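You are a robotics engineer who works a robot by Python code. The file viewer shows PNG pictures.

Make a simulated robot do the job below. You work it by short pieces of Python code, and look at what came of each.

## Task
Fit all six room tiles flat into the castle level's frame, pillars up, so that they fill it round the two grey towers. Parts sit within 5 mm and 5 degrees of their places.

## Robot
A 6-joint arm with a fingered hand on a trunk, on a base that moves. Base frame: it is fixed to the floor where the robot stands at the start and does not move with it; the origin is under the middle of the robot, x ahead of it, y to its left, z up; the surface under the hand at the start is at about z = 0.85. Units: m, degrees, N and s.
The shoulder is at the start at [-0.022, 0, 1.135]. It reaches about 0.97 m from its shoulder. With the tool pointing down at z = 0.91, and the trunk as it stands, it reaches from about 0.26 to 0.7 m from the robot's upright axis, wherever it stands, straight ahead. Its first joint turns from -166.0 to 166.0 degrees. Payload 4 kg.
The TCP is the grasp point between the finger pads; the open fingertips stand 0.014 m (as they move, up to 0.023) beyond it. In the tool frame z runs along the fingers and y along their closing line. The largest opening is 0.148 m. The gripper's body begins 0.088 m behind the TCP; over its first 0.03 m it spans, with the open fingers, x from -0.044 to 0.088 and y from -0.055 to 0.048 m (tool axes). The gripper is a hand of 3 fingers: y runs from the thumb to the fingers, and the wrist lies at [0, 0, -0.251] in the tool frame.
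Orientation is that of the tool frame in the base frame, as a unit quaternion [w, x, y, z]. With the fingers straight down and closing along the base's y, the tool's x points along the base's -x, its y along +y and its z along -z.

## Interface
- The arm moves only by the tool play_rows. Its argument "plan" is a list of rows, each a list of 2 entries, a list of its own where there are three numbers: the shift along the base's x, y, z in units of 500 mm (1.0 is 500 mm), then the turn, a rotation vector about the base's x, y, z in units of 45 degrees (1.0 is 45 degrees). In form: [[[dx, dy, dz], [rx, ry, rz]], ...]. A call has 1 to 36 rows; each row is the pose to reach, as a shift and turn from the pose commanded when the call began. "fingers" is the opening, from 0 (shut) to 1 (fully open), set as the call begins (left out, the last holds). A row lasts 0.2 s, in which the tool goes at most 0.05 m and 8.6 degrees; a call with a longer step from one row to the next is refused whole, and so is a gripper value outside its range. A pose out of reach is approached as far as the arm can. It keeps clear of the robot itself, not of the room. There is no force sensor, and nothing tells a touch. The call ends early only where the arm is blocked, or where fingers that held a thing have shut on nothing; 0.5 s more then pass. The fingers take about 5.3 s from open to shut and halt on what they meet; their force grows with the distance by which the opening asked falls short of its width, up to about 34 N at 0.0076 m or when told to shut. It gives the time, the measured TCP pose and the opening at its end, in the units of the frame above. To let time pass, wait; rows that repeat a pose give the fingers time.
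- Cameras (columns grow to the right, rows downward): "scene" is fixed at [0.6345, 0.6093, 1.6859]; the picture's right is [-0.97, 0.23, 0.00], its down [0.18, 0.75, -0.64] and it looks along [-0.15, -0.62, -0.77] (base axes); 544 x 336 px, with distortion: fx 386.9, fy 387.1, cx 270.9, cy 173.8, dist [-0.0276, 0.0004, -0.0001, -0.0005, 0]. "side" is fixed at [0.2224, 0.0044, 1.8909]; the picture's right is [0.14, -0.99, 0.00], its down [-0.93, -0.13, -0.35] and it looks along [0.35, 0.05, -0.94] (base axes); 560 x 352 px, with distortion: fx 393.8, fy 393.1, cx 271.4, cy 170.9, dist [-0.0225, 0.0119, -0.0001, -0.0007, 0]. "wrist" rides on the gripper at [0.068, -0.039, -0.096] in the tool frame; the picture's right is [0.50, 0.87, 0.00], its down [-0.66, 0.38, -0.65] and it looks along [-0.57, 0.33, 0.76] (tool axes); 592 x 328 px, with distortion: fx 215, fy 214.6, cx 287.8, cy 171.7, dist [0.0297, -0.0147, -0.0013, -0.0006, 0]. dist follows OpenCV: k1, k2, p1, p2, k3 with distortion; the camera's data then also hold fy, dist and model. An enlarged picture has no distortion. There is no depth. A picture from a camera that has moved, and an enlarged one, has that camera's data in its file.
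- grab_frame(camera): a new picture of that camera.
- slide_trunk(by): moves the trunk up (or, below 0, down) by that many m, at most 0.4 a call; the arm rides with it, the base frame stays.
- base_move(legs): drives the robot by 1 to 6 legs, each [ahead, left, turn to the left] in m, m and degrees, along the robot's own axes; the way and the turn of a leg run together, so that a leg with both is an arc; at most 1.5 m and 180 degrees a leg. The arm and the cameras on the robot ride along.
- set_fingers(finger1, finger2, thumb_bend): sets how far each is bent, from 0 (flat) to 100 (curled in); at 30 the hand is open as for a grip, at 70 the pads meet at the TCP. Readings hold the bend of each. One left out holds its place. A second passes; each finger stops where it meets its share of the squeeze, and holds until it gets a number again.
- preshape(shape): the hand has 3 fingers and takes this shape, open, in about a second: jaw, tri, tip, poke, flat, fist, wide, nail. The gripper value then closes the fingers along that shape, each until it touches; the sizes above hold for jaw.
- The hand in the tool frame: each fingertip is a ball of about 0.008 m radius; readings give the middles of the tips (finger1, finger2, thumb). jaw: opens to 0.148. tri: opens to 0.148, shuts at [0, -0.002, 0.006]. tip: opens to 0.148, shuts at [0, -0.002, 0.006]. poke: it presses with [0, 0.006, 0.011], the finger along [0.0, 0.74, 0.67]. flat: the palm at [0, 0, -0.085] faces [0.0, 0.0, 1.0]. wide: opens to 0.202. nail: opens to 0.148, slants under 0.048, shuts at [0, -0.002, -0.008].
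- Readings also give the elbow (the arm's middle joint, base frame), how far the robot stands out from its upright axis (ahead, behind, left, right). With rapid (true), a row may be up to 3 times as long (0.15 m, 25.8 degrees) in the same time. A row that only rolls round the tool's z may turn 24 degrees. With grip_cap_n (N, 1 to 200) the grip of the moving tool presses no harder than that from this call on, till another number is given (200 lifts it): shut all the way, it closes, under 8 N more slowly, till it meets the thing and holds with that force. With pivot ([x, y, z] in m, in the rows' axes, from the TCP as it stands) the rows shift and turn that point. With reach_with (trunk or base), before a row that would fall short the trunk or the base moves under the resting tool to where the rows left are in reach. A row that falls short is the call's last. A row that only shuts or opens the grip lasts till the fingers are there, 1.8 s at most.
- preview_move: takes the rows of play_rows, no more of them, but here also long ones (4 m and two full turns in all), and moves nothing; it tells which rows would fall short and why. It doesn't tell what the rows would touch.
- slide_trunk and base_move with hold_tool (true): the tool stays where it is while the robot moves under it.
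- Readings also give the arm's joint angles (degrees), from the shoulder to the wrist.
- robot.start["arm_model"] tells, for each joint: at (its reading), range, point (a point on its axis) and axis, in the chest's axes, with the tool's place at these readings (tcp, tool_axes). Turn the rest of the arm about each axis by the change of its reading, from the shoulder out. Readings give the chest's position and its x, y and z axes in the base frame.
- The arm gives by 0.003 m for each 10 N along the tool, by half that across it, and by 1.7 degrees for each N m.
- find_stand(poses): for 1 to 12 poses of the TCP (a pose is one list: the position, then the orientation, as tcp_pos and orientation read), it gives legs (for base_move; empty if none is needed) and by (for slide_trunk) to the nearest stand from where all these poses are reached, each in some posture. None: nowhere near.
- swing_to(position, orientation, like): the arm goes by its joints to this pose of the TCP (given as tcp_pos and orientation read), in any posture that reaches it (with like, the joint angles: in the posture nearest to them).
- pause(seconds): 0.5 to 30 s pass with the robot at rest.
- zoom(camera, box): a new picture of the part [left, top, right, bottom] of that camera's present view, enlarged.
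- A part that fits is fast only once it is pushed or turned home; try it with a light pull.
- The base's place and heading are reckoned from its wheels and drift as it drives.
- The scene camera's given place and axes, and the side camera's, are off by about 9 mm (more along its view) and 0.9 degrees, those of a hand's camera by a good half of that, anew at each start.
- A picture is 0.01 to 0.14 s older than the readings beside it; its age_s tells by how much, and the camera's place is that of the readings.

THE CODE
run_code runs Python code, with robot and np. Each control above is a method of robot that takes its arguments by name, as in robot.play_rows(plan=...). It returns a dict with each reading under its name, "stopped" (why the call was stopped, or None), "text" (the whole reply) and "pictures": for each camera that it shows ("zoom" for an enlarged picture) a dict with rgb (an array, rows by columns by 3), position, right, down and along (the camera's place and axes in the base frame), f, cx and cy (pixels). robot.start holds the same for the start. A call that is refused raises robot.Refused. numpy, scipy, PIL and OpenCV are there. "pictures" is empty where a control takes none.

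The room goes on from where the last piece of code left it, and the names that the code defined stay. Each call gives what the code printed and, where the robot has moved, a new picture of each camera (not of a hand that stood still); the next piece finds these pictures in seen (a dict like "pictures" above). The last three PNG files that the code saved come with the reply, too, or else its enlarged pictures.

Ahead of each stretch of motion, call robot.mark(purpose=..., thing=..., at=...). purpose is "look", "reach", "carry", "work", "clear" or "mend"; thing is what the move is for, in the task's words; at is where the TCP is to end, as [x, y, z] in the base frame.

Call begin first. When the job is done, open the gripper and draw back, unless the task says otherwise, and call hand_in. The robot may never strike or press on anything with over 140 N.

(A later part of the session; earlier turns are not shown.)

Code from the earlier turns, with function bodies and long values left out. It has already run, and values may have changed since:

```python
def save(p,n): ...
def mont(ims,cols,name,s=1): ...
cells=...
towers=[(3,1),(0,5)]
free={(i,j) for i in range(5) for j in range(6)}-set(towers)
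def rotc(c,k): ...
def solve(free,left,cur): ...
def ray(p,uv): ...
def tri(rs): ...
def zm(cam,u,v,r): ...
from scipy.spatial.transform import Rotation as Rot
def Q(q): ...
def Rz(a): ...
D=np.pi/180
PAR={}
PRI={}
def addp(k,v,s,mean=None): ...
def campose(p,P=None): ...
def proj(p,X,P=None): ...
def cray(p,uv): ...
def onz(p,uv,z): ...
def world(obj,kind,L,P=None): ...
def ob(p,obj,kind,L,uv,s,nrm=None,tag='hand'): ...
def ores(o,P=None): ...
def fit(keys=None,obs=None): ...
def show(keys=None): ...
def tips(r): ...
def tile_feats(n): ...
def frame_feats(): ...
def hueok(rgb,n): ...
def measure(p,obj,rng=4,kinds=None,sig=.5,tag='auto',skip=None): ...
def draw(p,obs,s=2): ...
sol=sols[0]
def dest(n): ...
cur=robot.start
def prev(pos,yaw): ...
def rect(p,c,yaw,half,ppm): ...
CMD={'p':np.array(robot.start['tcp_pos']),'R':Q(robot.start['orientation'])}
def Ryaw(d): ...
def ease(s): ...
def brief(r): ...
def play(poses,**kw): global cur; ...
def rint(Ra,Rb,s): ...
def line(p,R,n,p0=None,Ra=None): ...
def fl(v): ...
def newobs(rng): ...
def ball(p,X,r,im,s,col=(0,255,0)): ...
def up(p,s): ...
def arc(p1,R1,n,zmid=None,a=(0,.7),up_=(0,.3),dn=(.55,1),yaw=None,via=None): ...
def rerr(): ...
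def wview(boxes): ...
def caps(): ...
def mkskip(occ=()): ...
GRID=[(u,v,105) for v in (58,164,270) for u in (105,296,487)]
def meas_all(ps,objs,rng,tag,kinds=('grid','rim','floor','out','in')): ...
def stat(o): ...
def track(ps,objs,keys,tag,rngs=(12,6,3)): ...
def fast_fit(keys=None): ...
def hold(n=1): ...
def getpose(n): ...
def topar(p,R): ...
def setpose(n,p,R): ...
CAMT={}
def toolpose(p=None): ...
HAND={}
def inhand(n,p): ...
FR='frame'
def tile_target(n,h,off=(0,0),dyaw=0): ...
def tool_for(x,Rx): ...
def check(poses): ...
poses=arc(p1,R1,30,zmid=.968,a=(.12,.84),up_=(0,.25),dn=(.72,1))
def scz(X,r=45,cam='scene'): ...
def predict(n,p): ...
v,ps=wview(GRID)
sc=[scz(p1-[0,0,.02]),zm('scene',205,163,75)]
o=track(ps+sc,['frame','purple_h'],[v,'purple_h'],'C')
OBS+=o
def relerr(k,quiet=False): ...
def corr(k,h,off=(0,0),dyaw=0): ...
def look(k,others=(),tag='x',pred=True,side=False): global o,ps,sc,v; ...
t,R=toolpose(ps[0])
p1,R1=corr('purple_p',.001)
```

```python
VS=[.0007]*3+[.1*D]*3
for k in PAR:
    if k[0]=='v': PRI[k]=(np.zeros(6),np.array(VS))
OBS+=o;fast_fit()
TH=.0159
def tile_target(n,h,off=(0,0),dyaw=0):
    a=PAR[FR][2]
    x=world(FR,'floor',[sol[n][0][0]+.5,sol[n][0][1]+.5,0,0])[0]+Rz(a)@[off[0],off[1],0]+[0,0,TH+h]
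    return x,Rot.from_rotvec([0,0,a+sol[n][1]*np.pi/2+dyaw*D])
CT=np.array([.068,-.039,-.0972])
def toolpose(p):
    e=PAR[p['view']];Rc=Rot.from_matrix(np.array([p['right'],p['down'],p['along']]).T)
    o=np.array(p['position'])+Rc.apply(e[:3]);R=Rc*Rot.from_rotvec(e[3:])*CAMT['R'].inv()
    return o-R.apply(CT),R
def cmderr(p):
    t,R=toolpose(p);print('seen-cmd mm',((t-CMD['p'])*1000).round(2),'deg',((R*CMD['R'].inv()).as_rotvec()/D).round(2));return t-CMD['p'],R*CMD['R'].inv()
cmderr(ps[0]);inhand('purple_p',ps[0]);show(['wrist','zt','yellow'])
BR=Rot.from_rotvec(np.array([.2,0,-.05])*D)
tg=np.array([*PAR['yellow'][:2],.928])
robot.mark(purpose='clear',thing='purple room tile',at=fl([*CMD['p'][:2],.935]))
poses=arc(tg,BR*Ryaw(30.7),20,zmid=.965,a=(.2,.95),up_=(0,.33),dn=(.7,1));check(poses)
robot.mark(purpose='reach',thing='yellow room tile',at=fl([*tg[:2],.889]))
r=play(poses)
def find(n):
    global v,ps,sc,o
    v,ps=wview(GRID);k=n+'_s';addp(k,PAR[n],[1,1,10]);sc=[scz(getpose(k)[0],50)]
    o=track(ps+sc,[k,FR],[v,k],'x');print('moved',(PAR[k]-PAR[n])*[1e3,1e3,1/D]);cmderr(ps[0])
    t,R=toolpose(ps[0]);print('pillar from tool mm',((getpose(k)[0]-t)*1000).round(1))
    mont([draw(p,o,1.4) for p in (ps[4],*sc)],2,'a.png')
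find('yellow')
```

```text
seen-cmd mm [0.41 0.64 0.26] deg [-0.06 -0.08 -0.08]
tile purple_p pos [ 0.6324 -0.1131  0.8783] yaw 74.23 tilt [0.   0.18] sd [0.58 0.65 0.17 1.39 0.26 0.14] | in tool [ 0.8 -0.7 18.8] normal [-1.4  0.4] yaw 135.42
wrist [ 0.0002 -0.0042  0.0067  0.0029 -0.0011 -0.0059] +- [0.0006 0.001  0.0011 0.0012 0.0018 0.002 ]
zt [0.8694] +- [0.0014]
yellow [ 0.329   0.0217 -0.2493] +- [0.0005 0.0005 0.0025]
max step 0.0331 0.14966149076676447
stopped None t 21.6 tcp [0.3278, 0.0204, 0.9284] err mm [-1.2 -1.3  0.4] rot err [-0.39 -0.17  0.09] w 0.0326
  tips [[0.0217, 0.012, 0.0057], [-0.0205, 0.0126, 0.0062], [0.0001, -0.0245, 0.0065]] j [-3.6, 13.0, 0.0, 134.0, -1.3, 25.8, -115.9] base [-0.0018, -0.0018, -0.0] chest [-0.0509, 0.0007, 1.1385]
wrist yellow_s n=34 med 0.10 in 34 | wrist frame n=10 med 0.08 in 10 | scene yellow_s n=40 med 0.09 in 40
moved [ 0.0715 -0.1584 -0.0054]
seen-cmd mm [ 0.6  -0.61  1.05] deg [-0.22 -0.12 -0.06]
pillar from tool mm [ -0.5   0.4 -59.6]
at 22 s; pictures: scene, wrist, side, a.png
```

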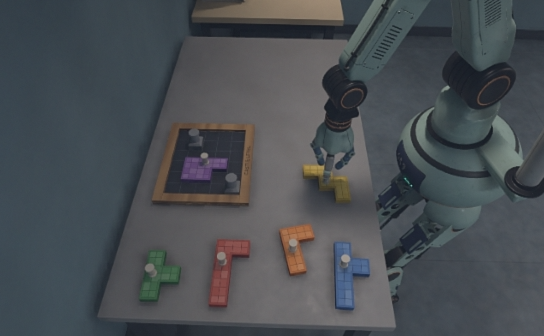

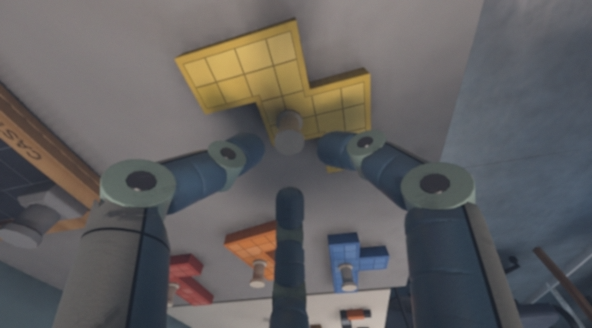

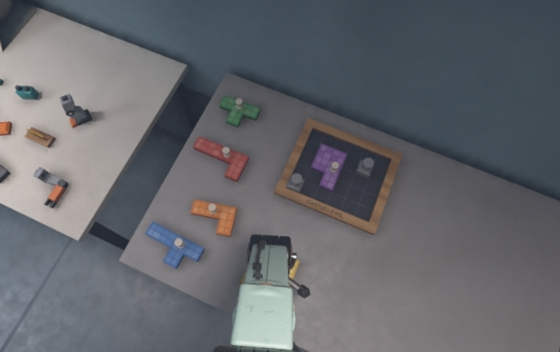

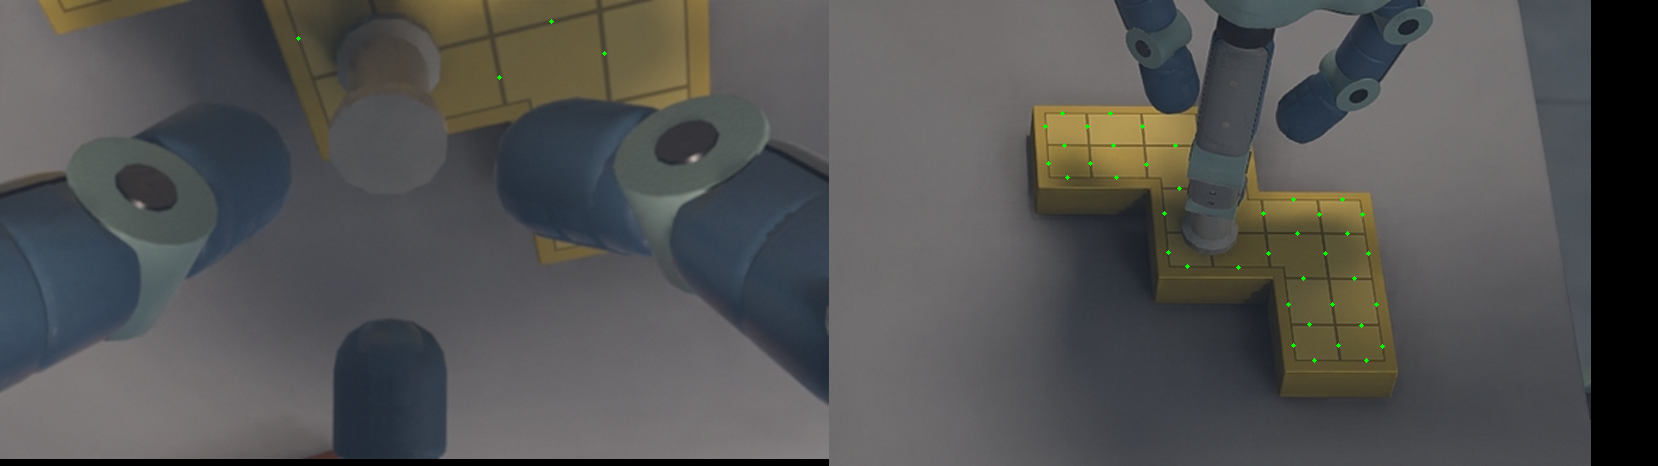

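```python
def grasp(n,depth=.019):
    global v,ps,sc,o
    t,R=toolpose(ps[0]);x=getpose(n+'_s')[0]
    tg=CMD['p']+(x-R.apply([.0006,-.0005,0])+[0,0,depth]-t)
    robot.mark(purpose='reach',thing=n+' room tile',at=fl(tg))
    play(line(tg,CMD['R'],6))
    if cur['stopped']: return
    play(hold(1),fingers=0.0)
    v,ps=wview(GRID);k=n+'_g';setpose(k,*getpose(n+'_s'));sc=[scz(x,50)]
    o=track(ps+sc,[k,FR],[v,k],'x');inhand(k,ps[0]);cmderr(ps[0])
    mont([draw(p,o,1.4) for p in (ps[4],*sc)],2,'a.png')
for x in o:
    if x['obj']=='yellow_s': x['obj']='yellow'
OBS+=o+track(ps,['orange','blue','red'],[v],'D',rngs=(4,3));fast_fit();show(['wrist','zt','frame','yellow']);PAR['yellow_s']=PAR['yellow'].copy()
grasp('yellow')
```

```text
wrist red n=34 med 0.28 in 34 | wrist orange n=24 med 0.14 in 24 | wrist blue n=34 med 0.13 in 34
wrist [-0.0004 -0.0044  0.0067  0.003  -0.0011 -0.006 ] +- [0.0005 0.001  0.0011 0.0012 0.0014 0.0015]
zt [0.8689] +- [0.0014]
frame [ 0.4981 -0.2208 -0.2709] +- [0.0005 0.0005 0.0018]
yellow [ 0.3286  0.0216 -0.249 ] +- [0.0004 0.0004 0.0019]
stopped None t 23.3 tcp [0.3298, 0.0222, 0.8883] err mm [ 0.7 -0.3  1.2] rot err [-0.39 -0.17  0.09] w 0.0326
  tips [[0.0217, 0.012, 0.0057], [-0.0205, 0.0126, 0.0062], [0.0001, -0.0245, 0.0065]] j [-3.8, 19.5, 0.0, 134.3, -1.8, 19.0, -115.1] base [-0.0018, -0.0018, -0.0] chest [-0.051, 0.0007, 1.1385]
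stopped None t 24.8 tcp [0.33, 0.0221, 0.8882] err mm [ 0.9 -0.4  1.1] rot err [-0.39 -0.17  0.09] w 0.0103
  tips [[0.0105, 0.0074, 0.006], [-0.01, 0.0064, 0.0047], [0.0, -0.0118, 0.0043]] j [-3.8, 19.5, 0.0, 134.3, -1.8, 19.0, -115.2] base [-0.0018, -0.0018, -0.0] chest [-0.0509, 0.0007, 1.1385]
wrist yellow_g n=25 med 0.21 in 25 | wrist frame n=7 med 0.25 in 7 | scene yellow_g n=31 med 0.07 in 31
tile yellow_g pos [0.329  0.0228 0.8697] yaw -14.98 tilt [ 0.19 -1.05] sd [0.14 0.22 0.08 0.29 0.24 0.23] | in tool [ 0.8  0.2 18.3] normal [0.77 0.31] yaw -134.43
seen-cmd mm [0.63 0.5  0.87] deg [-0.14 -0.22 -0.07]
at 25 s; pictures: scene, wrist, side, a.png
```

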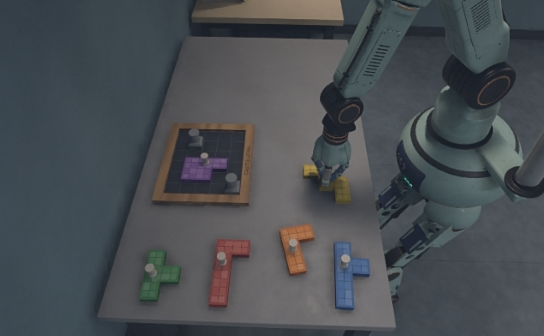

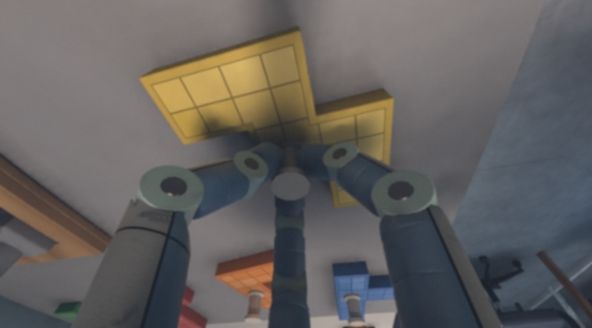

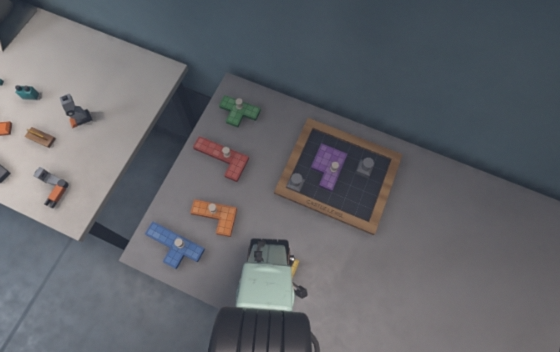

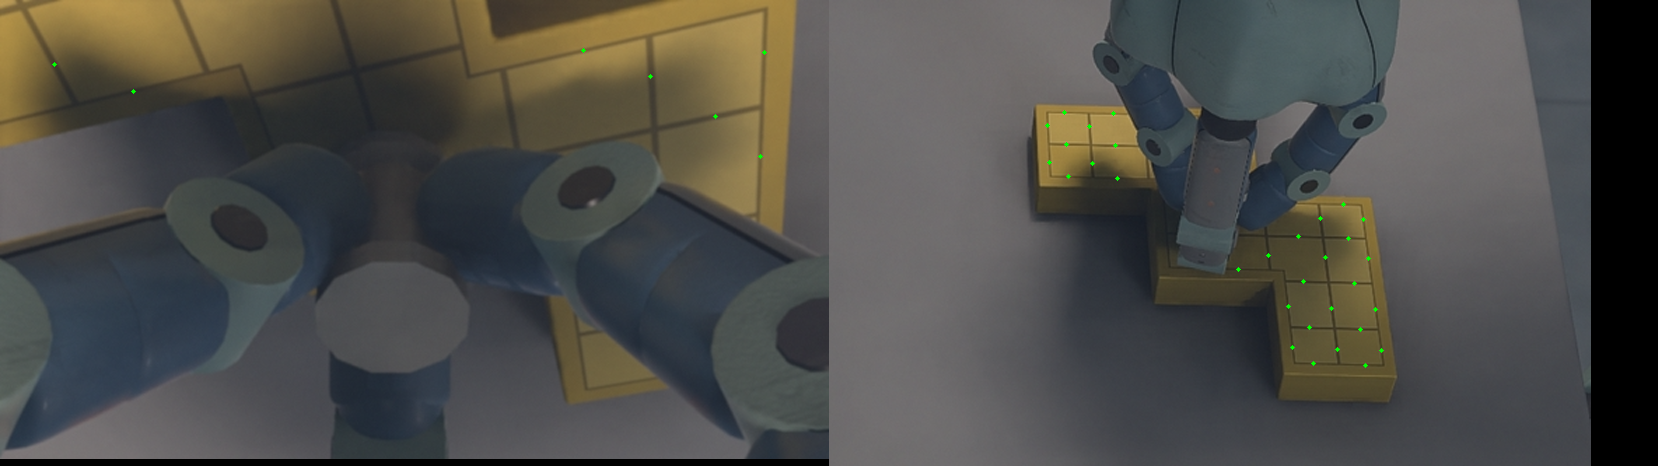

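```python
BP=np.array([.0005,.0002,.0007])
PL=['purple_p']
def carry(n,N,h=.020,off=(0,0),yaw=None,via=None,zmid=.97,a=(.13,.84)):
    p1,R1=tool_for(*tile_target(n,h,off))
    poses=arc(p1-BP,BR*R1,N,zmid=zmid,a=a,up_=(0,7.5/N),dn=(1-7.5/N,1),yaw=yaw,via=via);check(poses)
    robot.mark(purpose='carry',thing=n+' room tile',at=fl(p1-[0,0,h]))
    play(poses)
    look(n+'_p',PL);cmderr(ps[0]);gaps(n+'_p')
def outline(k,z=0):
    n=k.split('_')[0];S=set(cells[n]);out=[]
    for (i,j) in S:
        for d in [(1,0),(-1,0),(0,1),(0,-1)]:
            if (i+d[0],j+d[1]) in S: continue
            for s in (-1,1): out.append(((i,j),d,[i*.04+d[0]*.0192+s*abs(d[1])*.0192,j*.04+d[1]*.0192+s*abs(d[0])*.0192,z]))
    x,R=getpose(k);F=Rz(PAR[FR][2]).T;kk=sol[n][1];res={}
    for c,d,L in out:
        c=tuple(np.add(rotc(c,kk),sol[n][0]));d=rotc(d,kk);X=F@(x+R.apply(L)-[*PAR[FR][:2],0])
        res.setdefault((c,d),[]).append(X[:2])
    return {a:np.array(sorted(b,key=lambda X:X[0]*abs(a[1][1])+X[1]*abs(a[1][0]))) for a,b in res.items()}
def gaps(k):
    me=outline(k,-.015);oth={n:outline(n) for n in PL if n!=k};G={}
    for (c,d),X in me.items():
        nb=(c[0]+d[0],c[1]+d[1]);ln=((np.array(c)+.5+np.array(d)*.5)*PAR['p'][0])@d
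        if nb in towers: who,lim='tower',ln+.0006
        elif nb not in free: who,lim='wall',ln
        else:
            who=next((n for n in oth if (nb,(-d[0],-d[1])) in oth[n]),None)
            if who is None: continue
            lim=oth[who][nb,(-d[0],-d[1])]@d
        key=({(1,0):'+i',(-1,0):'-i',(0,1):'+j',(0,-1):'-j'}[d],who);G[key]=min(G.get(key,9),(lim-X@d).min())
    print('gaps mm:',', '.join('%s %s %.2f'%(*a,b*1000) for a,b in sorted(G.items())))
carry('yellow',28,off=(0,-.0002))
```

```text
max step 0.0238 6.834248517862405
stopped None t 30.9 tcp [0.5713, -0.1815, 0.9154] err mm [-0.4 -1.   0. ] rot err [-0.28  0.24  0.16] w 0.0104
  tips [[0.0105, 0.0074, 0.006], [-0.01, 0.0064, 0.0047], [0.0, -0.0118, 0.0043]] j [17.5, 45.4, 0.0, 73.2, 3.4, 55.3, -49.4] base [-0.0018, -0.0018, -0.0] chest [-0.051, 0.0007, 1.1385]
wrist frame n=37 med 0.28 in 32 | wrist yellow_p n=27 med 0.24 in 27 | wrist purple_p n=28 med 0.08 in 28 | scene frame n=20 med 0.30 in 18 | scene yellow_p n=43 med 0.07 in 43 | scene purple_p n=15 med 0.13 in 15
tile yellow_p pos [ 0.5708 -0.1797  0.8976] yaw -105.00 tilt [-0.64 -0.47] sd [0.06 0.1  0.08 0.13 0.19 0.19] | in tool [ 0.7  0.1 18. ] normal [1.61 0.18] yaw -134.97
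yellow_p off its place (frame axes) mm [-1.01 -0.95 19.82] deg [-0.49 -0.63  0.52]
purple_p off its place (frame axes) mm [ 0.69 -0.48 -0.06] deg [ 0.01  0.1  -0.39]
seen-cmd mm [-0.66 -0.18  0.15] deg [-0.17  0.05  0.02]
gaps mm: +j purple_p 1.61, -i wall -0.16, -j wall -0.75
at 31 s; pictures: scene, wrist, side, a.png
```

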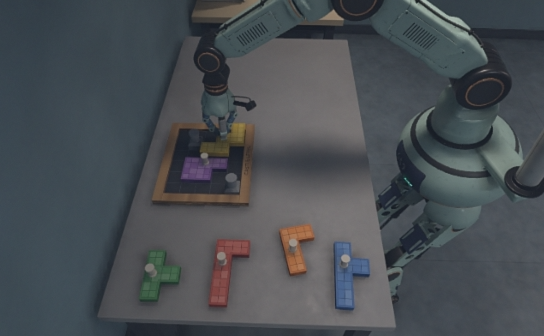

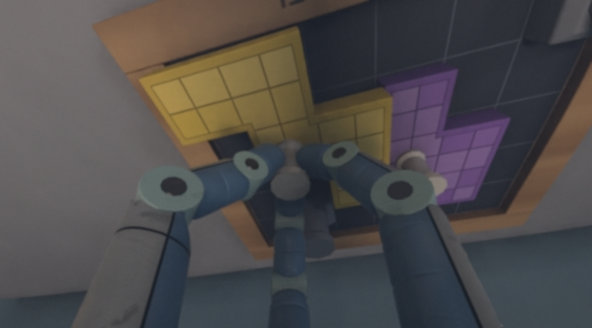

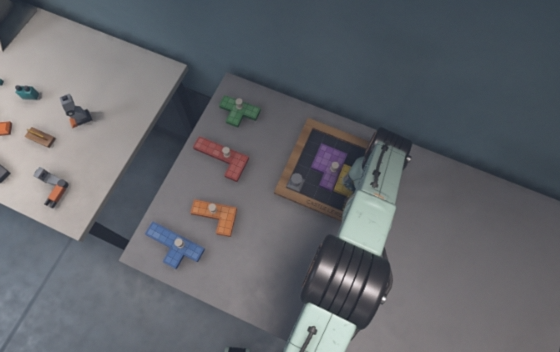

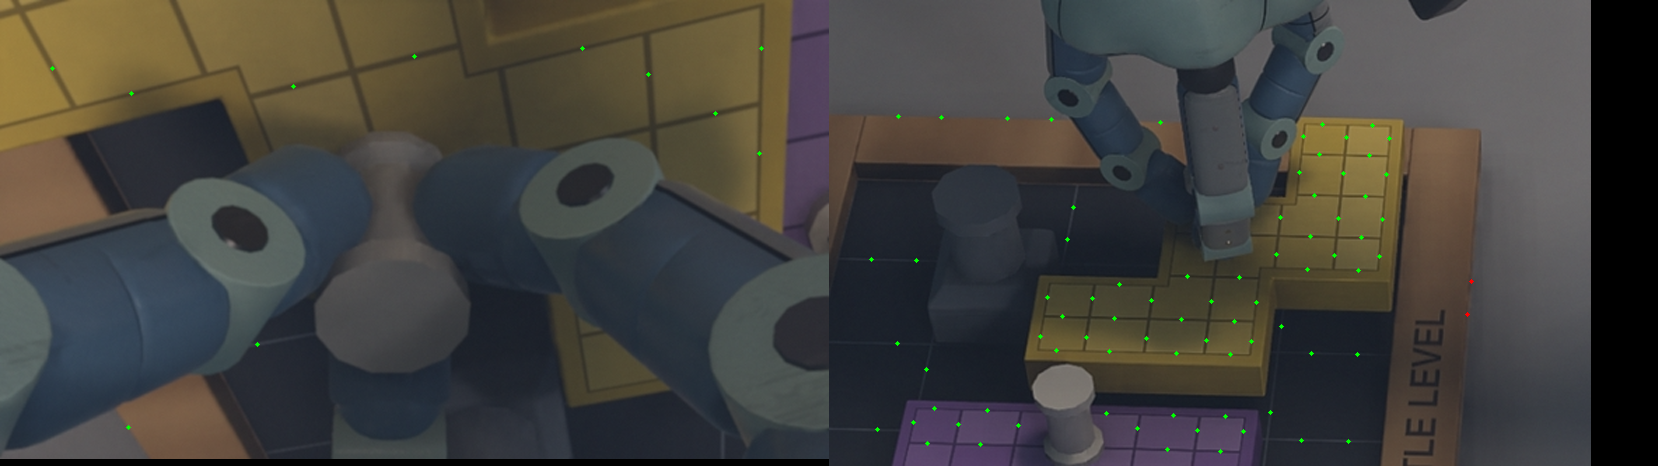

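```python
def corr(k,h,off=(0,0),dyaw=0):
    n=k.split('_')[0];x,R=getpose(k);xt,Rt=tile_target(n,h,off,dyaw);dR=Rt*R.inv();t,_=toolpose(ps[0])
    return CMD['p']+(xt+dR.apply(t-x)-t),dR*CMD['R']
def lower(k,way,dyaw=0):
    play([corr(k,h/1000,(i/1000,j/1000),dyaw) for h,i,j in way])
    look(k,[n for n in PL if n!=k]);cmderr(ps[0]);gaps(k)
lower('yellow_p',[(19,0,-.5),(17,.4,-.3),(14.5,.5,-.2),(12,.6,.2),(10,.6,.3),(8,.6,.3),(6,.6,.3)])
```

```text
stopped None t 32.5 tcp [0.5746, -0.1809, 0.9011] err mm [ 0.8 -1.  -0.4] rot err [-0.24  0.05  0.11] w 0.0104
  tips [[0.0105, 0.0074, 0.006], [-0.01, 0.0064, 0.0047], [0.0, -0.0118, 0.0043]] j [17.5, 47.2, 0.0, 72.1, 4.0, 55.2, -49.3] base [-0.0018, -0.0018, -0.0] chest [-0.0509, 0.0007, 1.1385]
wrist frame n=37 med 0.24 in 32 | wrist yellow_p n=25 med 0.21 in 24 | wrist purple_p n=27 med 0.07 in 27 | scene frame n=20 med 0.15 in 18 | scene yellow_p n=41 med 0.12 in 41 | scene purple_p n=23 med 0.18 in 23
tile yellow_p pos [ 0.5727 -0.179   0.8839] yaw -105.54 tilt [-0.07 -0.19] sd [0.06 0.1  0.08 0.13 0.2  0.19] | in tool [ 0.7  0.1 17.8] normal [1.68 0.1 ] yaw -134.92
yellow_p off its place (frame axes) mm [0.62 0.25 6.16] deg [-0.02 -0.2  -0.02]
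purple_p off its place (frame axes) mm [ 0.57 -0.61  0.14] deg [-0.03  0.15 -0.38]
seen-cmd mm [-0.62 -0.17  0.2 ] deg [-0.23 -0.03  0.05]
gaps mm: +j purple_p 0.71, -i wall 1.51, -j wall 1.11
at 33 s; pictures: scene, wrist, side, a.png
```

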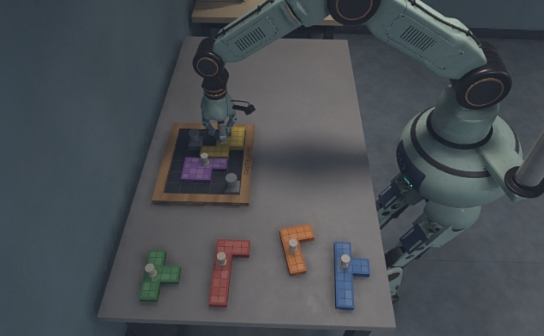

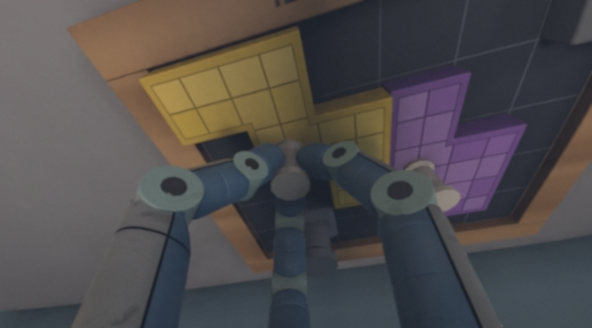

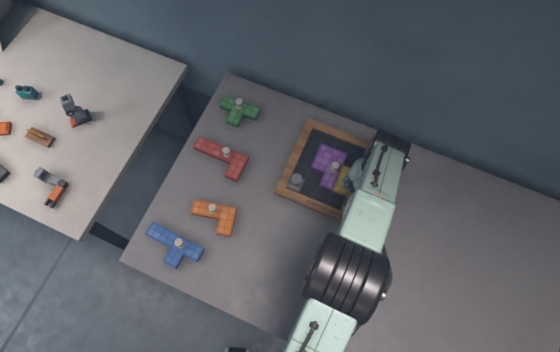

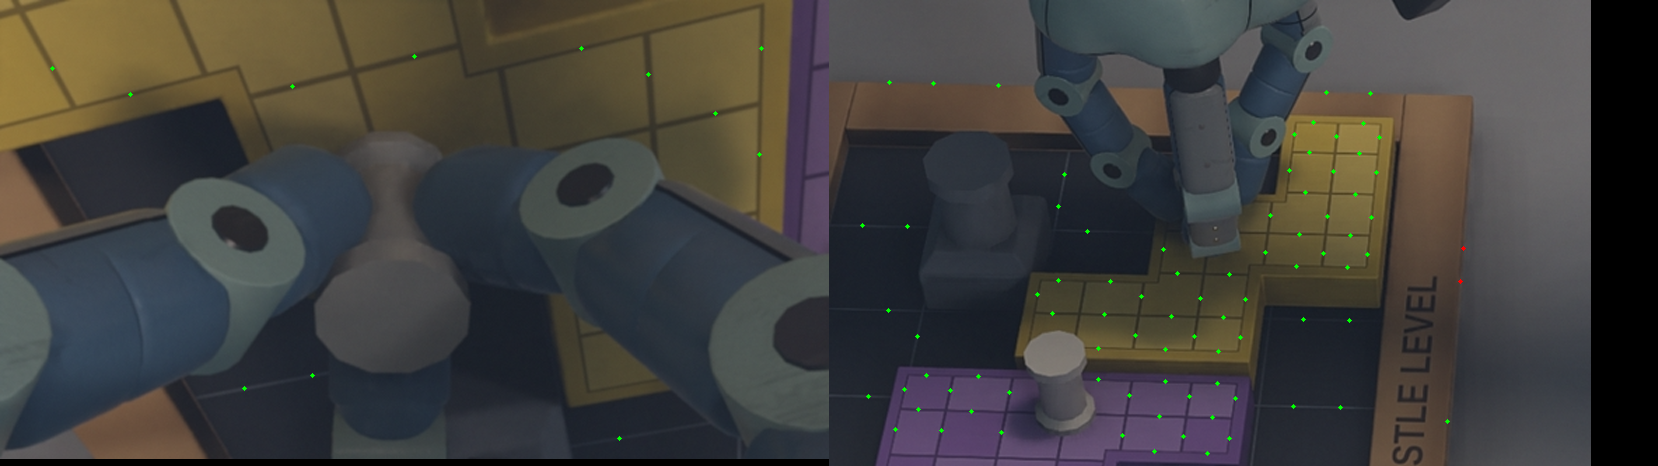

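```python
def release(k):
    n=k.split('_')[0]
    robot.mark(purpose='clear',thing=n+' room tile',at=fl(CMD['p']+[0,0,.04]))
    play(hold(1),fingers=0.22)
    look(k,[x for x in PL if x!=k],pred=False);gaps(k)
    if k not in PL: PL.append(k)
def reach(n,psi,N,yaw=None):
    tg=np.array([*PAR[n][:2],.927])-BP*[1,1,0]
    poses=arc(tg,BR*Ryaw(psi),N,zmid=.965,a=(4.5/N,.95),up_=(0,6.5/N),dn=(1-6/N,1),yaw=yaw);check(poses)
    robot.mark(purpose='reach',thing=n+' room tile',at=fl([*tg[:2],.888]))
    play(poses);find(n)
lower('yellow_p',[(4,.2,.1),(2,0,0),(.6,0,0),(-.2,0,0)])
e,w=relerr('yellow_p')
if abs(e).max()<.8 and abs(w).max()<.6:
    release('yellow_p')
    reach('blue',-93.5,24)
```

```text
stopped None t 33.5 tcp [0.5737, -0.1796, 0.896] err mm [0.6 0.4 0.8] rot err [-0.36 -0.24  0.09] w 0.0104
  tips [[0.0105, 0.0074, 0.006], [-0.01, 0.0064, 0.0047], [0.0, -0.0118, 0.0043]] j [17.4, 47.5, 0.0, 72.4, 4.0, 54.4, -49.2] base [-0.0018, -0.0018, -0.0] chest [-0.0509, 0.0007, 1.1385]
wrist frame n=34 med 0.32 in 30 | wrist yellow_p n=27 med 0.14 in 27 | wrist purple_p n=27 med 0.06 in 27 | scene frame n=20 med 0.13 in 18 | scene yellow_p n=40 med 0.09 in 40 | scene purple_p n=27 med 0.13 in 27
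tile yellow_p pos [ 0.5722 -0.1779  0.878 ] yaw -105.86 tilt [-0.04 -0.16] sd [0.06 0.09 0.08 0.13 0.21 0.21] | in tool [ 0.7  0.  17.9] normal [1.64 0.1 ] yaw -134.63
yellow_p off its place (frame axes) mm [-0.18  1.18  0.22] deg [ 0.01 -0.16 -0.34]
purple_p off its place (frame axes) mm [ 0.62 -0.3   0.08] deg [-0.03  0.15 -0.42]
seen-cmd mm [-0.54  1.09  0.7 ] deg [-0.3  -0.21  0.  ]
gaps mm: +j purple_p 0.41, -i wall 0.37, -j wall 2.17
yellow_p off its place (frame axes) mm [-0.18  1.18  0.22] deg [ 0.01 -0.16 -0.34]
at 34 s; pictures: scene, wrist, side, a.png
```

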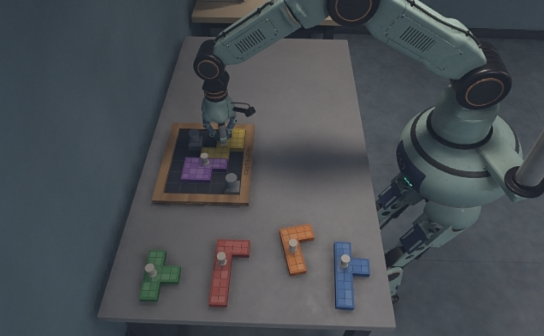

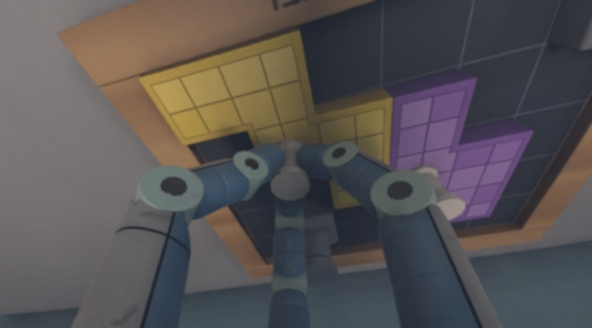

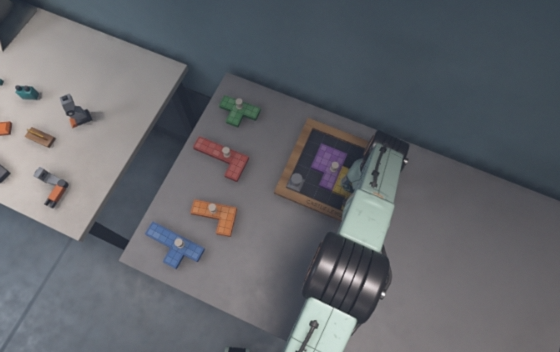

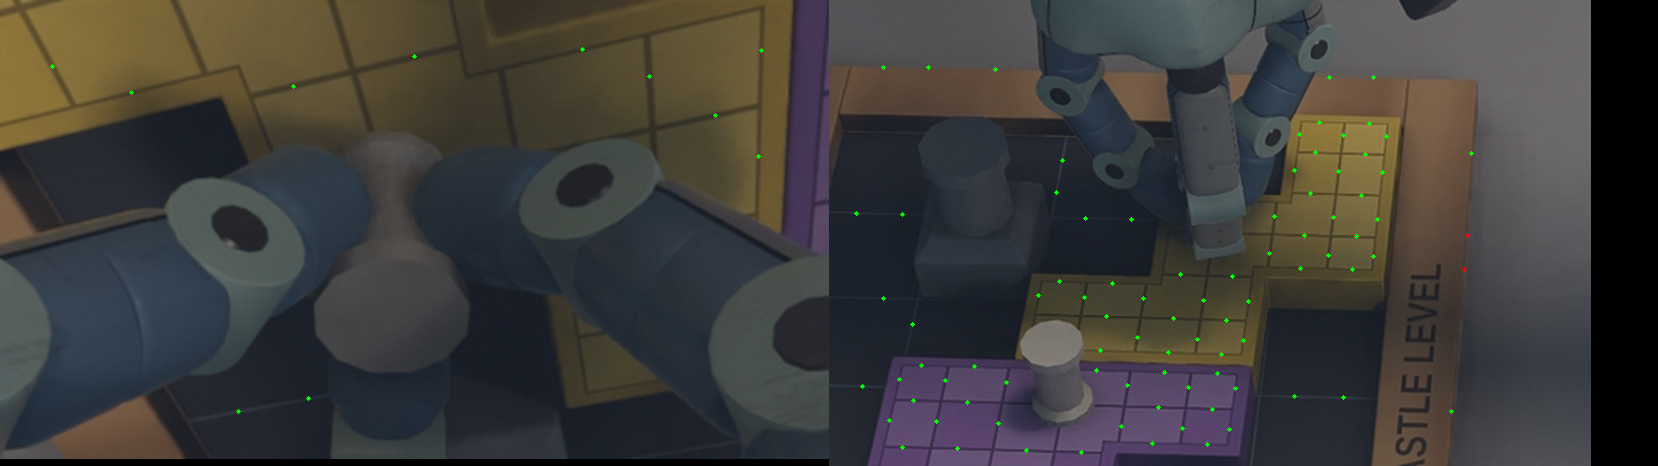

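```python
lower('yellow_p',[(.3,0,.4),(.3,0,-.1)])
e,w=relerr('yellow_p')
if abs(e[0])<.8 and e[1]<.7 and abs(w).max()<.6:
    release('yellow_p')
    reach('blue',-93.5,24)
```

```text
stopped None t 34.3 tcp [0.5749, -0.1807, 0.8956] err mm [1.9 0.6 0.3] rot err [ 0.24  0.02 -0.35] w 0.0107
  tips [[0.0101, 0.0062, 0.0056], [-0.01, 0.0064, 0.0047], [0.0, -0.0118, 0.0043]] j [17.7, 48.1, 0.0, 71.4, 4.5, 55.5, -49.8] base [-0.0018, -0.0018, -0.0] chest [-0.051, 0.0008, 1.1385]
wrist frame n=33 med 0.29 in 30 | wrist yellow_p n=26 med 0.21 in 26 | wrist purple_p n=28 med 0.07 in 28 | scene frame n=20 med 0.15 in 17 | scene yellow_p n=40 med 0.09 in 40 | scene purple_p n=27 med 0.09 in 27
tile yellow_p pos [ 0.5725 -0.1796  0.8779] yaw -105.67 tilt [0.21 0.01] sd [0.06 0.09 0.08 0.14 0.2  0.21] | in tool [ 0.6  0.  17.9] normal [2.04 0.11] yaw -134.81
yellow_p off its place (frame axes) mm [ 0.66 -0.39  0.11] deg [ 0.2   0.07 -0.15]
purple_p off its place (frame axes) mm [ 0.62 -0.3   0.11] deg [-0.04  0.14 -0.37]
seen-cmd mm [0.06 0.55 0.47] deg [ 0.27 -0.01 -0.33]
gaps mm: +j purple_p 1.75, -i wall 1.34, -j wall 0.58
yellow_p off its place (frame axes) mm [ 0.66 -0.39  0.11] deg [ 0.2   0.07 -0.15]
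stopped None t 35.3 tcp [0.5749, -0.1807, 0.8957] err mm [1.9 0.6 0.4] rot err [ 0.24  0.02 -0.25] w 0.0348
  tips [[0.0212, 0.0124, 0.0062], [-0.0213, 0.0124, 0.0057], [-0.0003, -0.024, 0.0051]] j [17.7, 48.1, 0.0, 71.3, 4.5, 55.5, -49.8] base [-0.0018, -0.0018, -0.0] chest [-0.051, 0.0007, 1.1385]
wrist frame n=34 med 0.35 in 31 | wrist yellow_p n=30 med 0.27 in 29 | wrist purple_p n=23 med 0.06 in 23 | scene frame n=20 med 0.13 in 17 | scene yellow_p n=35 med 0.09 in 35 | scene purple_p n=27 med 0.09 in 27
tile yellow_p pos [ 0.5725 -0.1796  0.8778] yaw -105.42 tilt [0.17 0.06] sd [0.06 0.09 0.07 0.11 0.2  0.14] | in tool [ 0.5 -0.1 18. ] normal [2.07 0.18] yaw -135.02
yellow_p off its place (frame axes) mm [ 0.63 -0.44  0.01] deg [0.15 0.1  0.1 ]
purple_p off its place (frame axes) mm [ 0.61 -0.26  0.14] deg [-0.09  0.12 -0.35]
gaps mm: +j purple_p 1.59, -i wall 1.43, -j wall 0.36
max step 0.0399 2.736698146002214
stopped None t 40.4 tcp [0.3676, 0.2613, 0.928] err mm [-1.   0.6  1. ] rot err [-0.2  -0.    0.06] w 0.0341
  tips [[0.0212, 0.0124, 0.0062], [-0.0207, 0.013, 0.007], [-0.0003, -0.024, 0.0051]] j [-34.4, 26.2, 0.0, 111.1, -6.3, 37.2, 42.8] base [-0.0018, -0.0018, -0.0] chest [-0.051, 0.0007, 1.1385]
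wrist blue_s n=35 med 0.15 in 33 | wrist frame n=41 med 0.16 in 38 | scene blue_s n=28 med 0.05 in 28
moved [-0.0506 -0.0239 -0.0048]
seen-cmd mm [-1.61  0.45  1.07] deg [-0.18 -0.05 -0.05]
pillar from tool mm [  2.1  -0.3 -59.2]
at 40 s; pictures: scene, wrist, side, a.png
```

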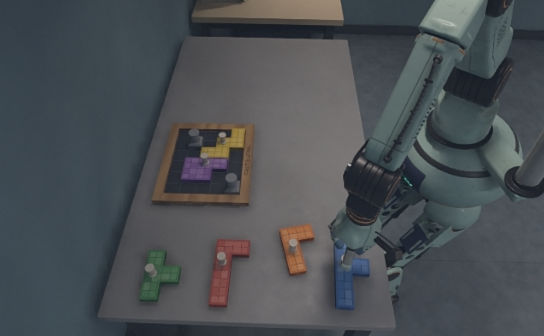

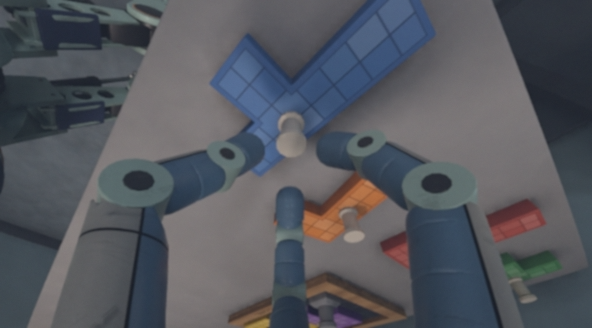

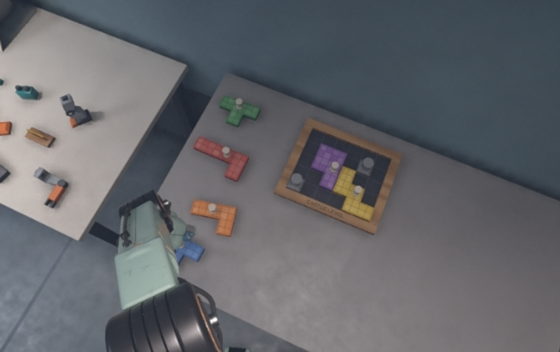

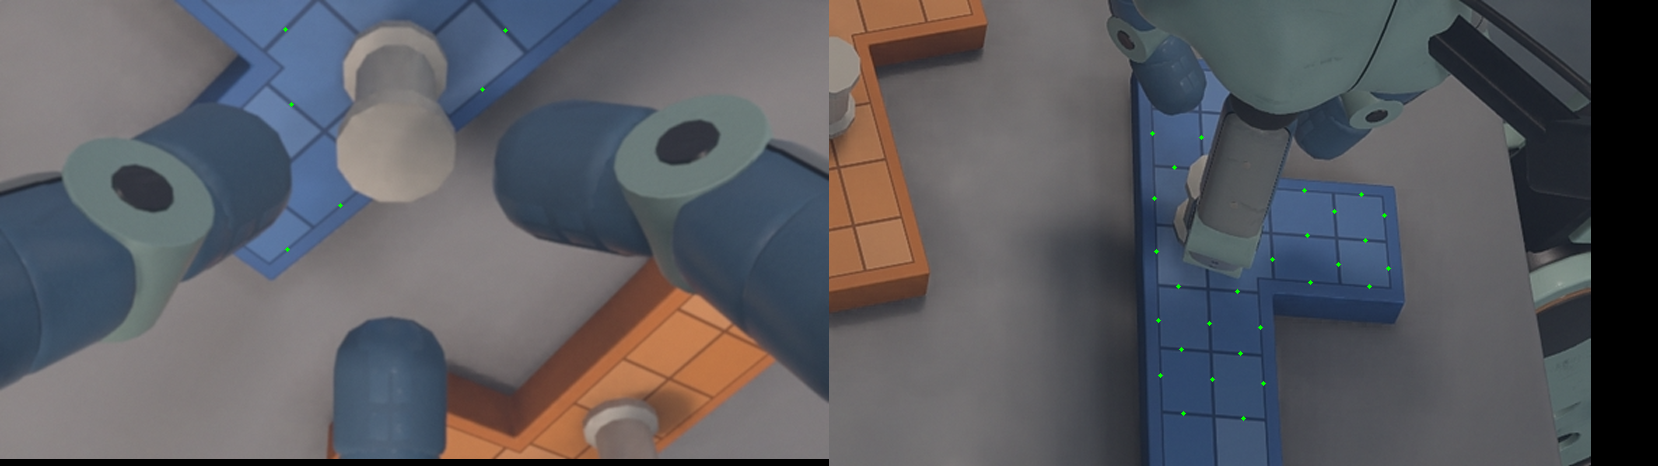

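```python
for x in o:
    if x['obj']=='blue_s': x['obj']='blue'
OBS+=o+track(ps,['orange','green','red'],[v],'D',rngs=(4,3));fast_fit();show(['wrist','zt','frame','blue','zf','zr']);PAR['blue_s']=PAR['blue'].copy();cmderr(ps[0])
WB=ps
ims=[]
for c in [(3.5,1),(1,1),(1,5)]:
    X=world('frame','in',[*c,0,0])[0];p=scz(X,42,'side')
    im=rect(p,X,PAR['frame'][2],.07,4200)
    for k in np.arange(-2,3):
        xx=int(round(294+(np.floor(c[0])+k-c[0])*168));yy=int(294+k*168)
        for t in range(0,588,12):
            if 0<=xx<588: im[t:t+2,xx]=(0,255,0)
            if 0<=yy<588: im[yy,t:t+2]=(0,255,0)
    ims.append(im)
mont(ims,3,'b.png')
grasp('blue',.0195)
```

```text
wrist orange n=19 med 0.14 in 19 | wrist red n=19 med 0.20 in 19 | wrist green n=18 med 0.21 in 18
wrist [-0.0004 -0.0043  0.0066  0.0033 -0.0014 -0.0058] +- [0.0005 0.001  0.0011 0.0011 0.0012 0.0013]
zt [0.8689] +- [0.0014]
frame [ 0.4981 -0.221  -0.2712] +- [0.0005 0.0005 0.0015]
blue [ 0.3691  0.2609 -0.3222] +- [0.0005 0.0005 0.0016]
zf [0.8618] +- [0.0014]
zr [0.8701] +- [0.0014]
seen-cmd mm [-1.38  0.38  0.96] deg [-0.18 -0.06  0.01]
stopped None t 42.1 tcp [0.3703, 0.2579, 0.8876] err mm [-0.6 -2.   0.2] rot err [-0.2  -0.    0.06] w 0.0341
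  tips [[0.0212, 0.0124, 0.0062], [-0.0207, 0.013, 0.007], [-0.0003, -0.024, 0.0051]] j [-33.6, 30.9, 0.0, 111.2, -7.0, 32.2, 42.9] base [-0.0018, -0.0018, -0.0] chest [-0.051, 0.0007, 1.1385]
stopped None t 43.7 tcp [0.3704, 0.258, 0.8872] err mm [-0.5 -1.9 -0.2] rot err [-0.2  -0.    0.06] w 0.0107
  tips [[0.0105, 0.0074, 0.0054], [-0.0108, 0.0046, 0.0047], [0.0007, -0.0113, 0.005]] j [-33.6, 31.0, 0.0, 111.2, -7.1, 32.2, 42.9] base [-0.0018, -0.0018, -0.0] chest [-0.0509, 0.0007, 1.1385]
wrist blue_g n=28 med 0.26 in 26 | wrist frame n=5 med 0.08 in 5 | scene blue_g n=21 med 0.06 in 21
tile blue_g pos [0.3714 0.2608 0.8699] yaw -21.73 tilt [-0.46  0.56] sd [0.17 0.19 0.1  0.46 0.25 0.26] | in tool [ 2.1  0.9 17. ] normal [0.41 0.63] yaw 108.21
seen-cmd mm [-0.65 -1.07 -0.55] deg [-0.29 -0.1   0.03]
at 44 s; pictures: scene, wrist, side, b.png, a.png
```

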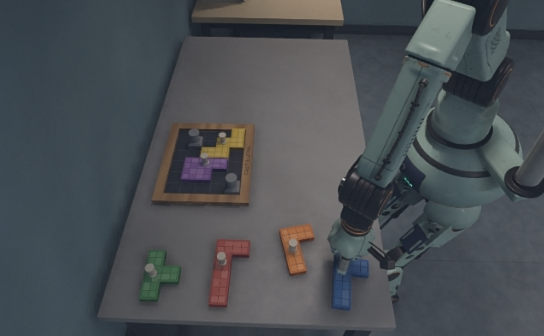

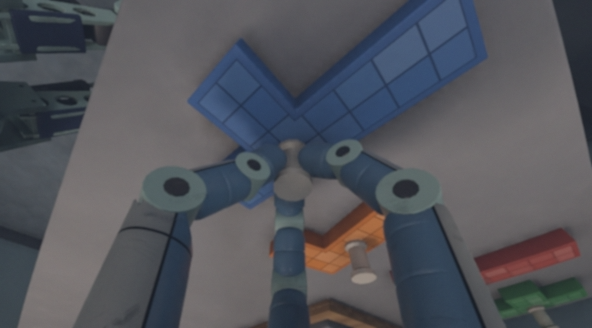

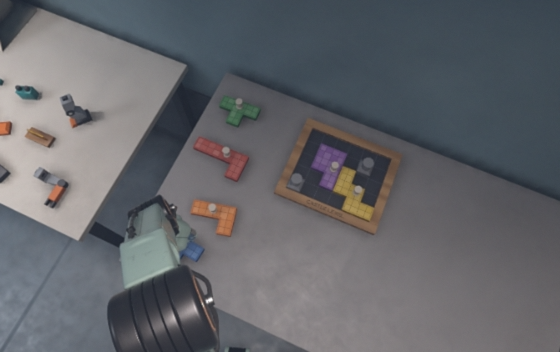

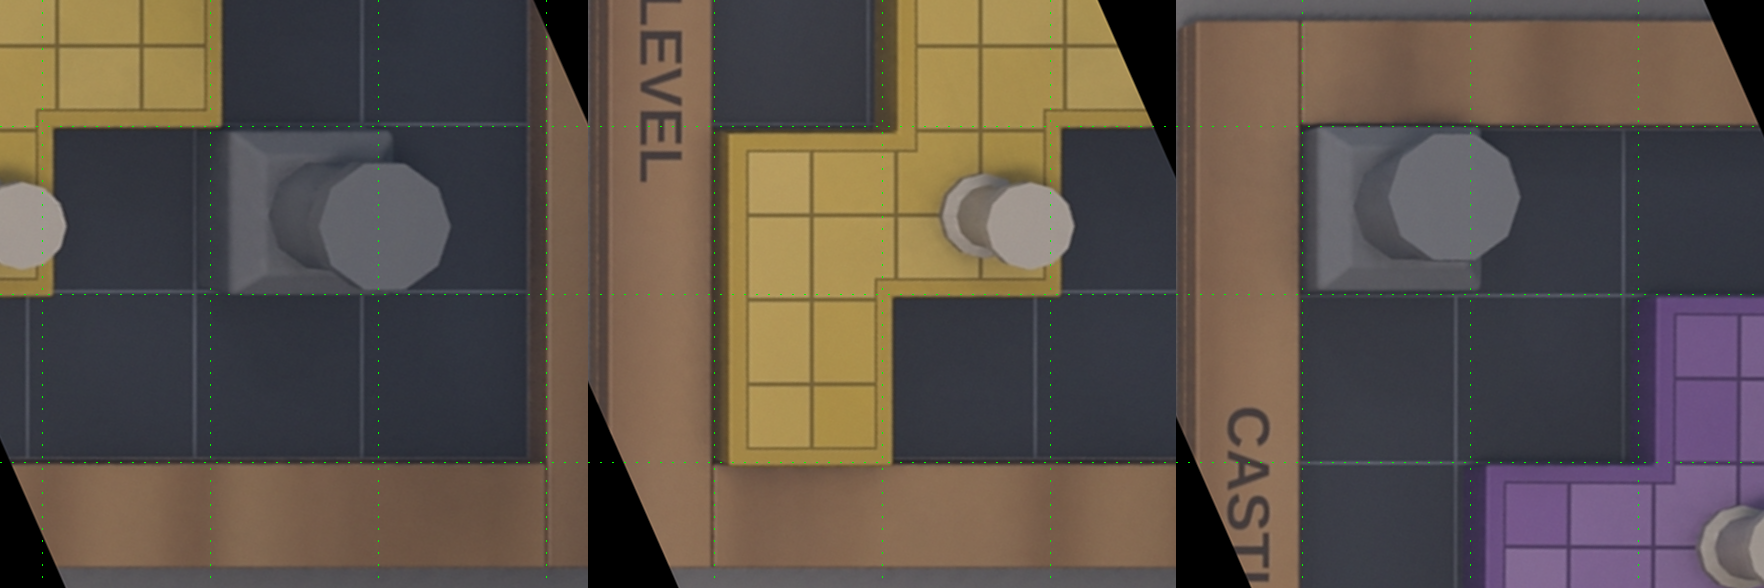

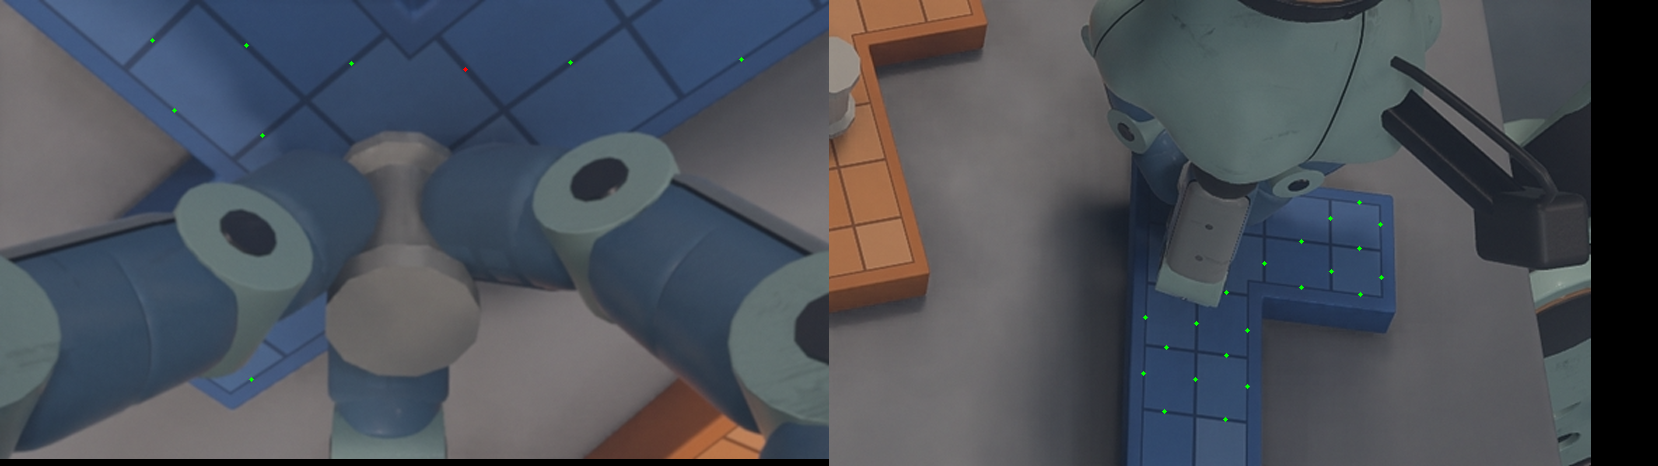

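```python
BP=np.array([-.0002,.0001,.0005])
carry('blue',35,h=.024,off=(.0003,-.0004),a=(.12,.82))
```

```text
max step 0.0329 5.129854958896056
stopped None t 51.0 tcp [0.5985, -0.2291, 0.9189] err mm [ 0.5 -1.   0.7] rot err [ 0.19 -0.02  0.02] w 0.0107
  tips [[0.0124, 0.007, 0.0056], [-0.0085, 0.0062, 0.0048], [0.0007, -0.0113, 0.005]] j [20.5, 51.1, 0.0, 61.0, 2.7, 60.8, 65.7] base [-0.0018, -0.0018, -0.0] chest [-0.0509, 0.0007, 1.1385]
wrist frame n=6 med 0.38 in 6 | wrist purple_p n=6 med 0.07 in 6 | wrist yellow_p n=24 med 0.13 in 21 | wrist blue_p n=27 med 0.21 in 22 | scene frame n=6 med 0.39 in 5 | scene blue_p n=42 med 0.13 in 42 | scene yellow_p n=37 med 0.05 in 37
tile blue_p pos [ 0.5983 -0.2287  0.9011] yaw -104.62 tilt [-0.02  0.32] sd [0.06 0.16 0.09 0.18 0.22 0.14] | in tool [ 1.9  0.8 17.4] normal [0.68 0.36] yaw 107.21
blue_p off its place (frame axes) mm [-1.43 -0.64 23.4 ] deg [-0.1   0.3   0.92]
purple_p off its place (frame axes) mm [-0.32  0.73 -2.02] deg [-0.66  0.77  0.22]
yellow_p off its place (frame axes) mm [ 0.55 -0.48 -0.18] deg [ 0.04 -0.04  0.11]
seen-cmd mm [-1.69  0.19  0.26] deg [ 0.07  0.05 -0.02]
gaps mm: +i tower 3.26, +i wall 2.11, +j tower 1.14, +j yellow_p 1.64, -i yellow_p -1.33, -j wall -0.80
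at 51 s; pictures: scene, wrist, side, a.png
```

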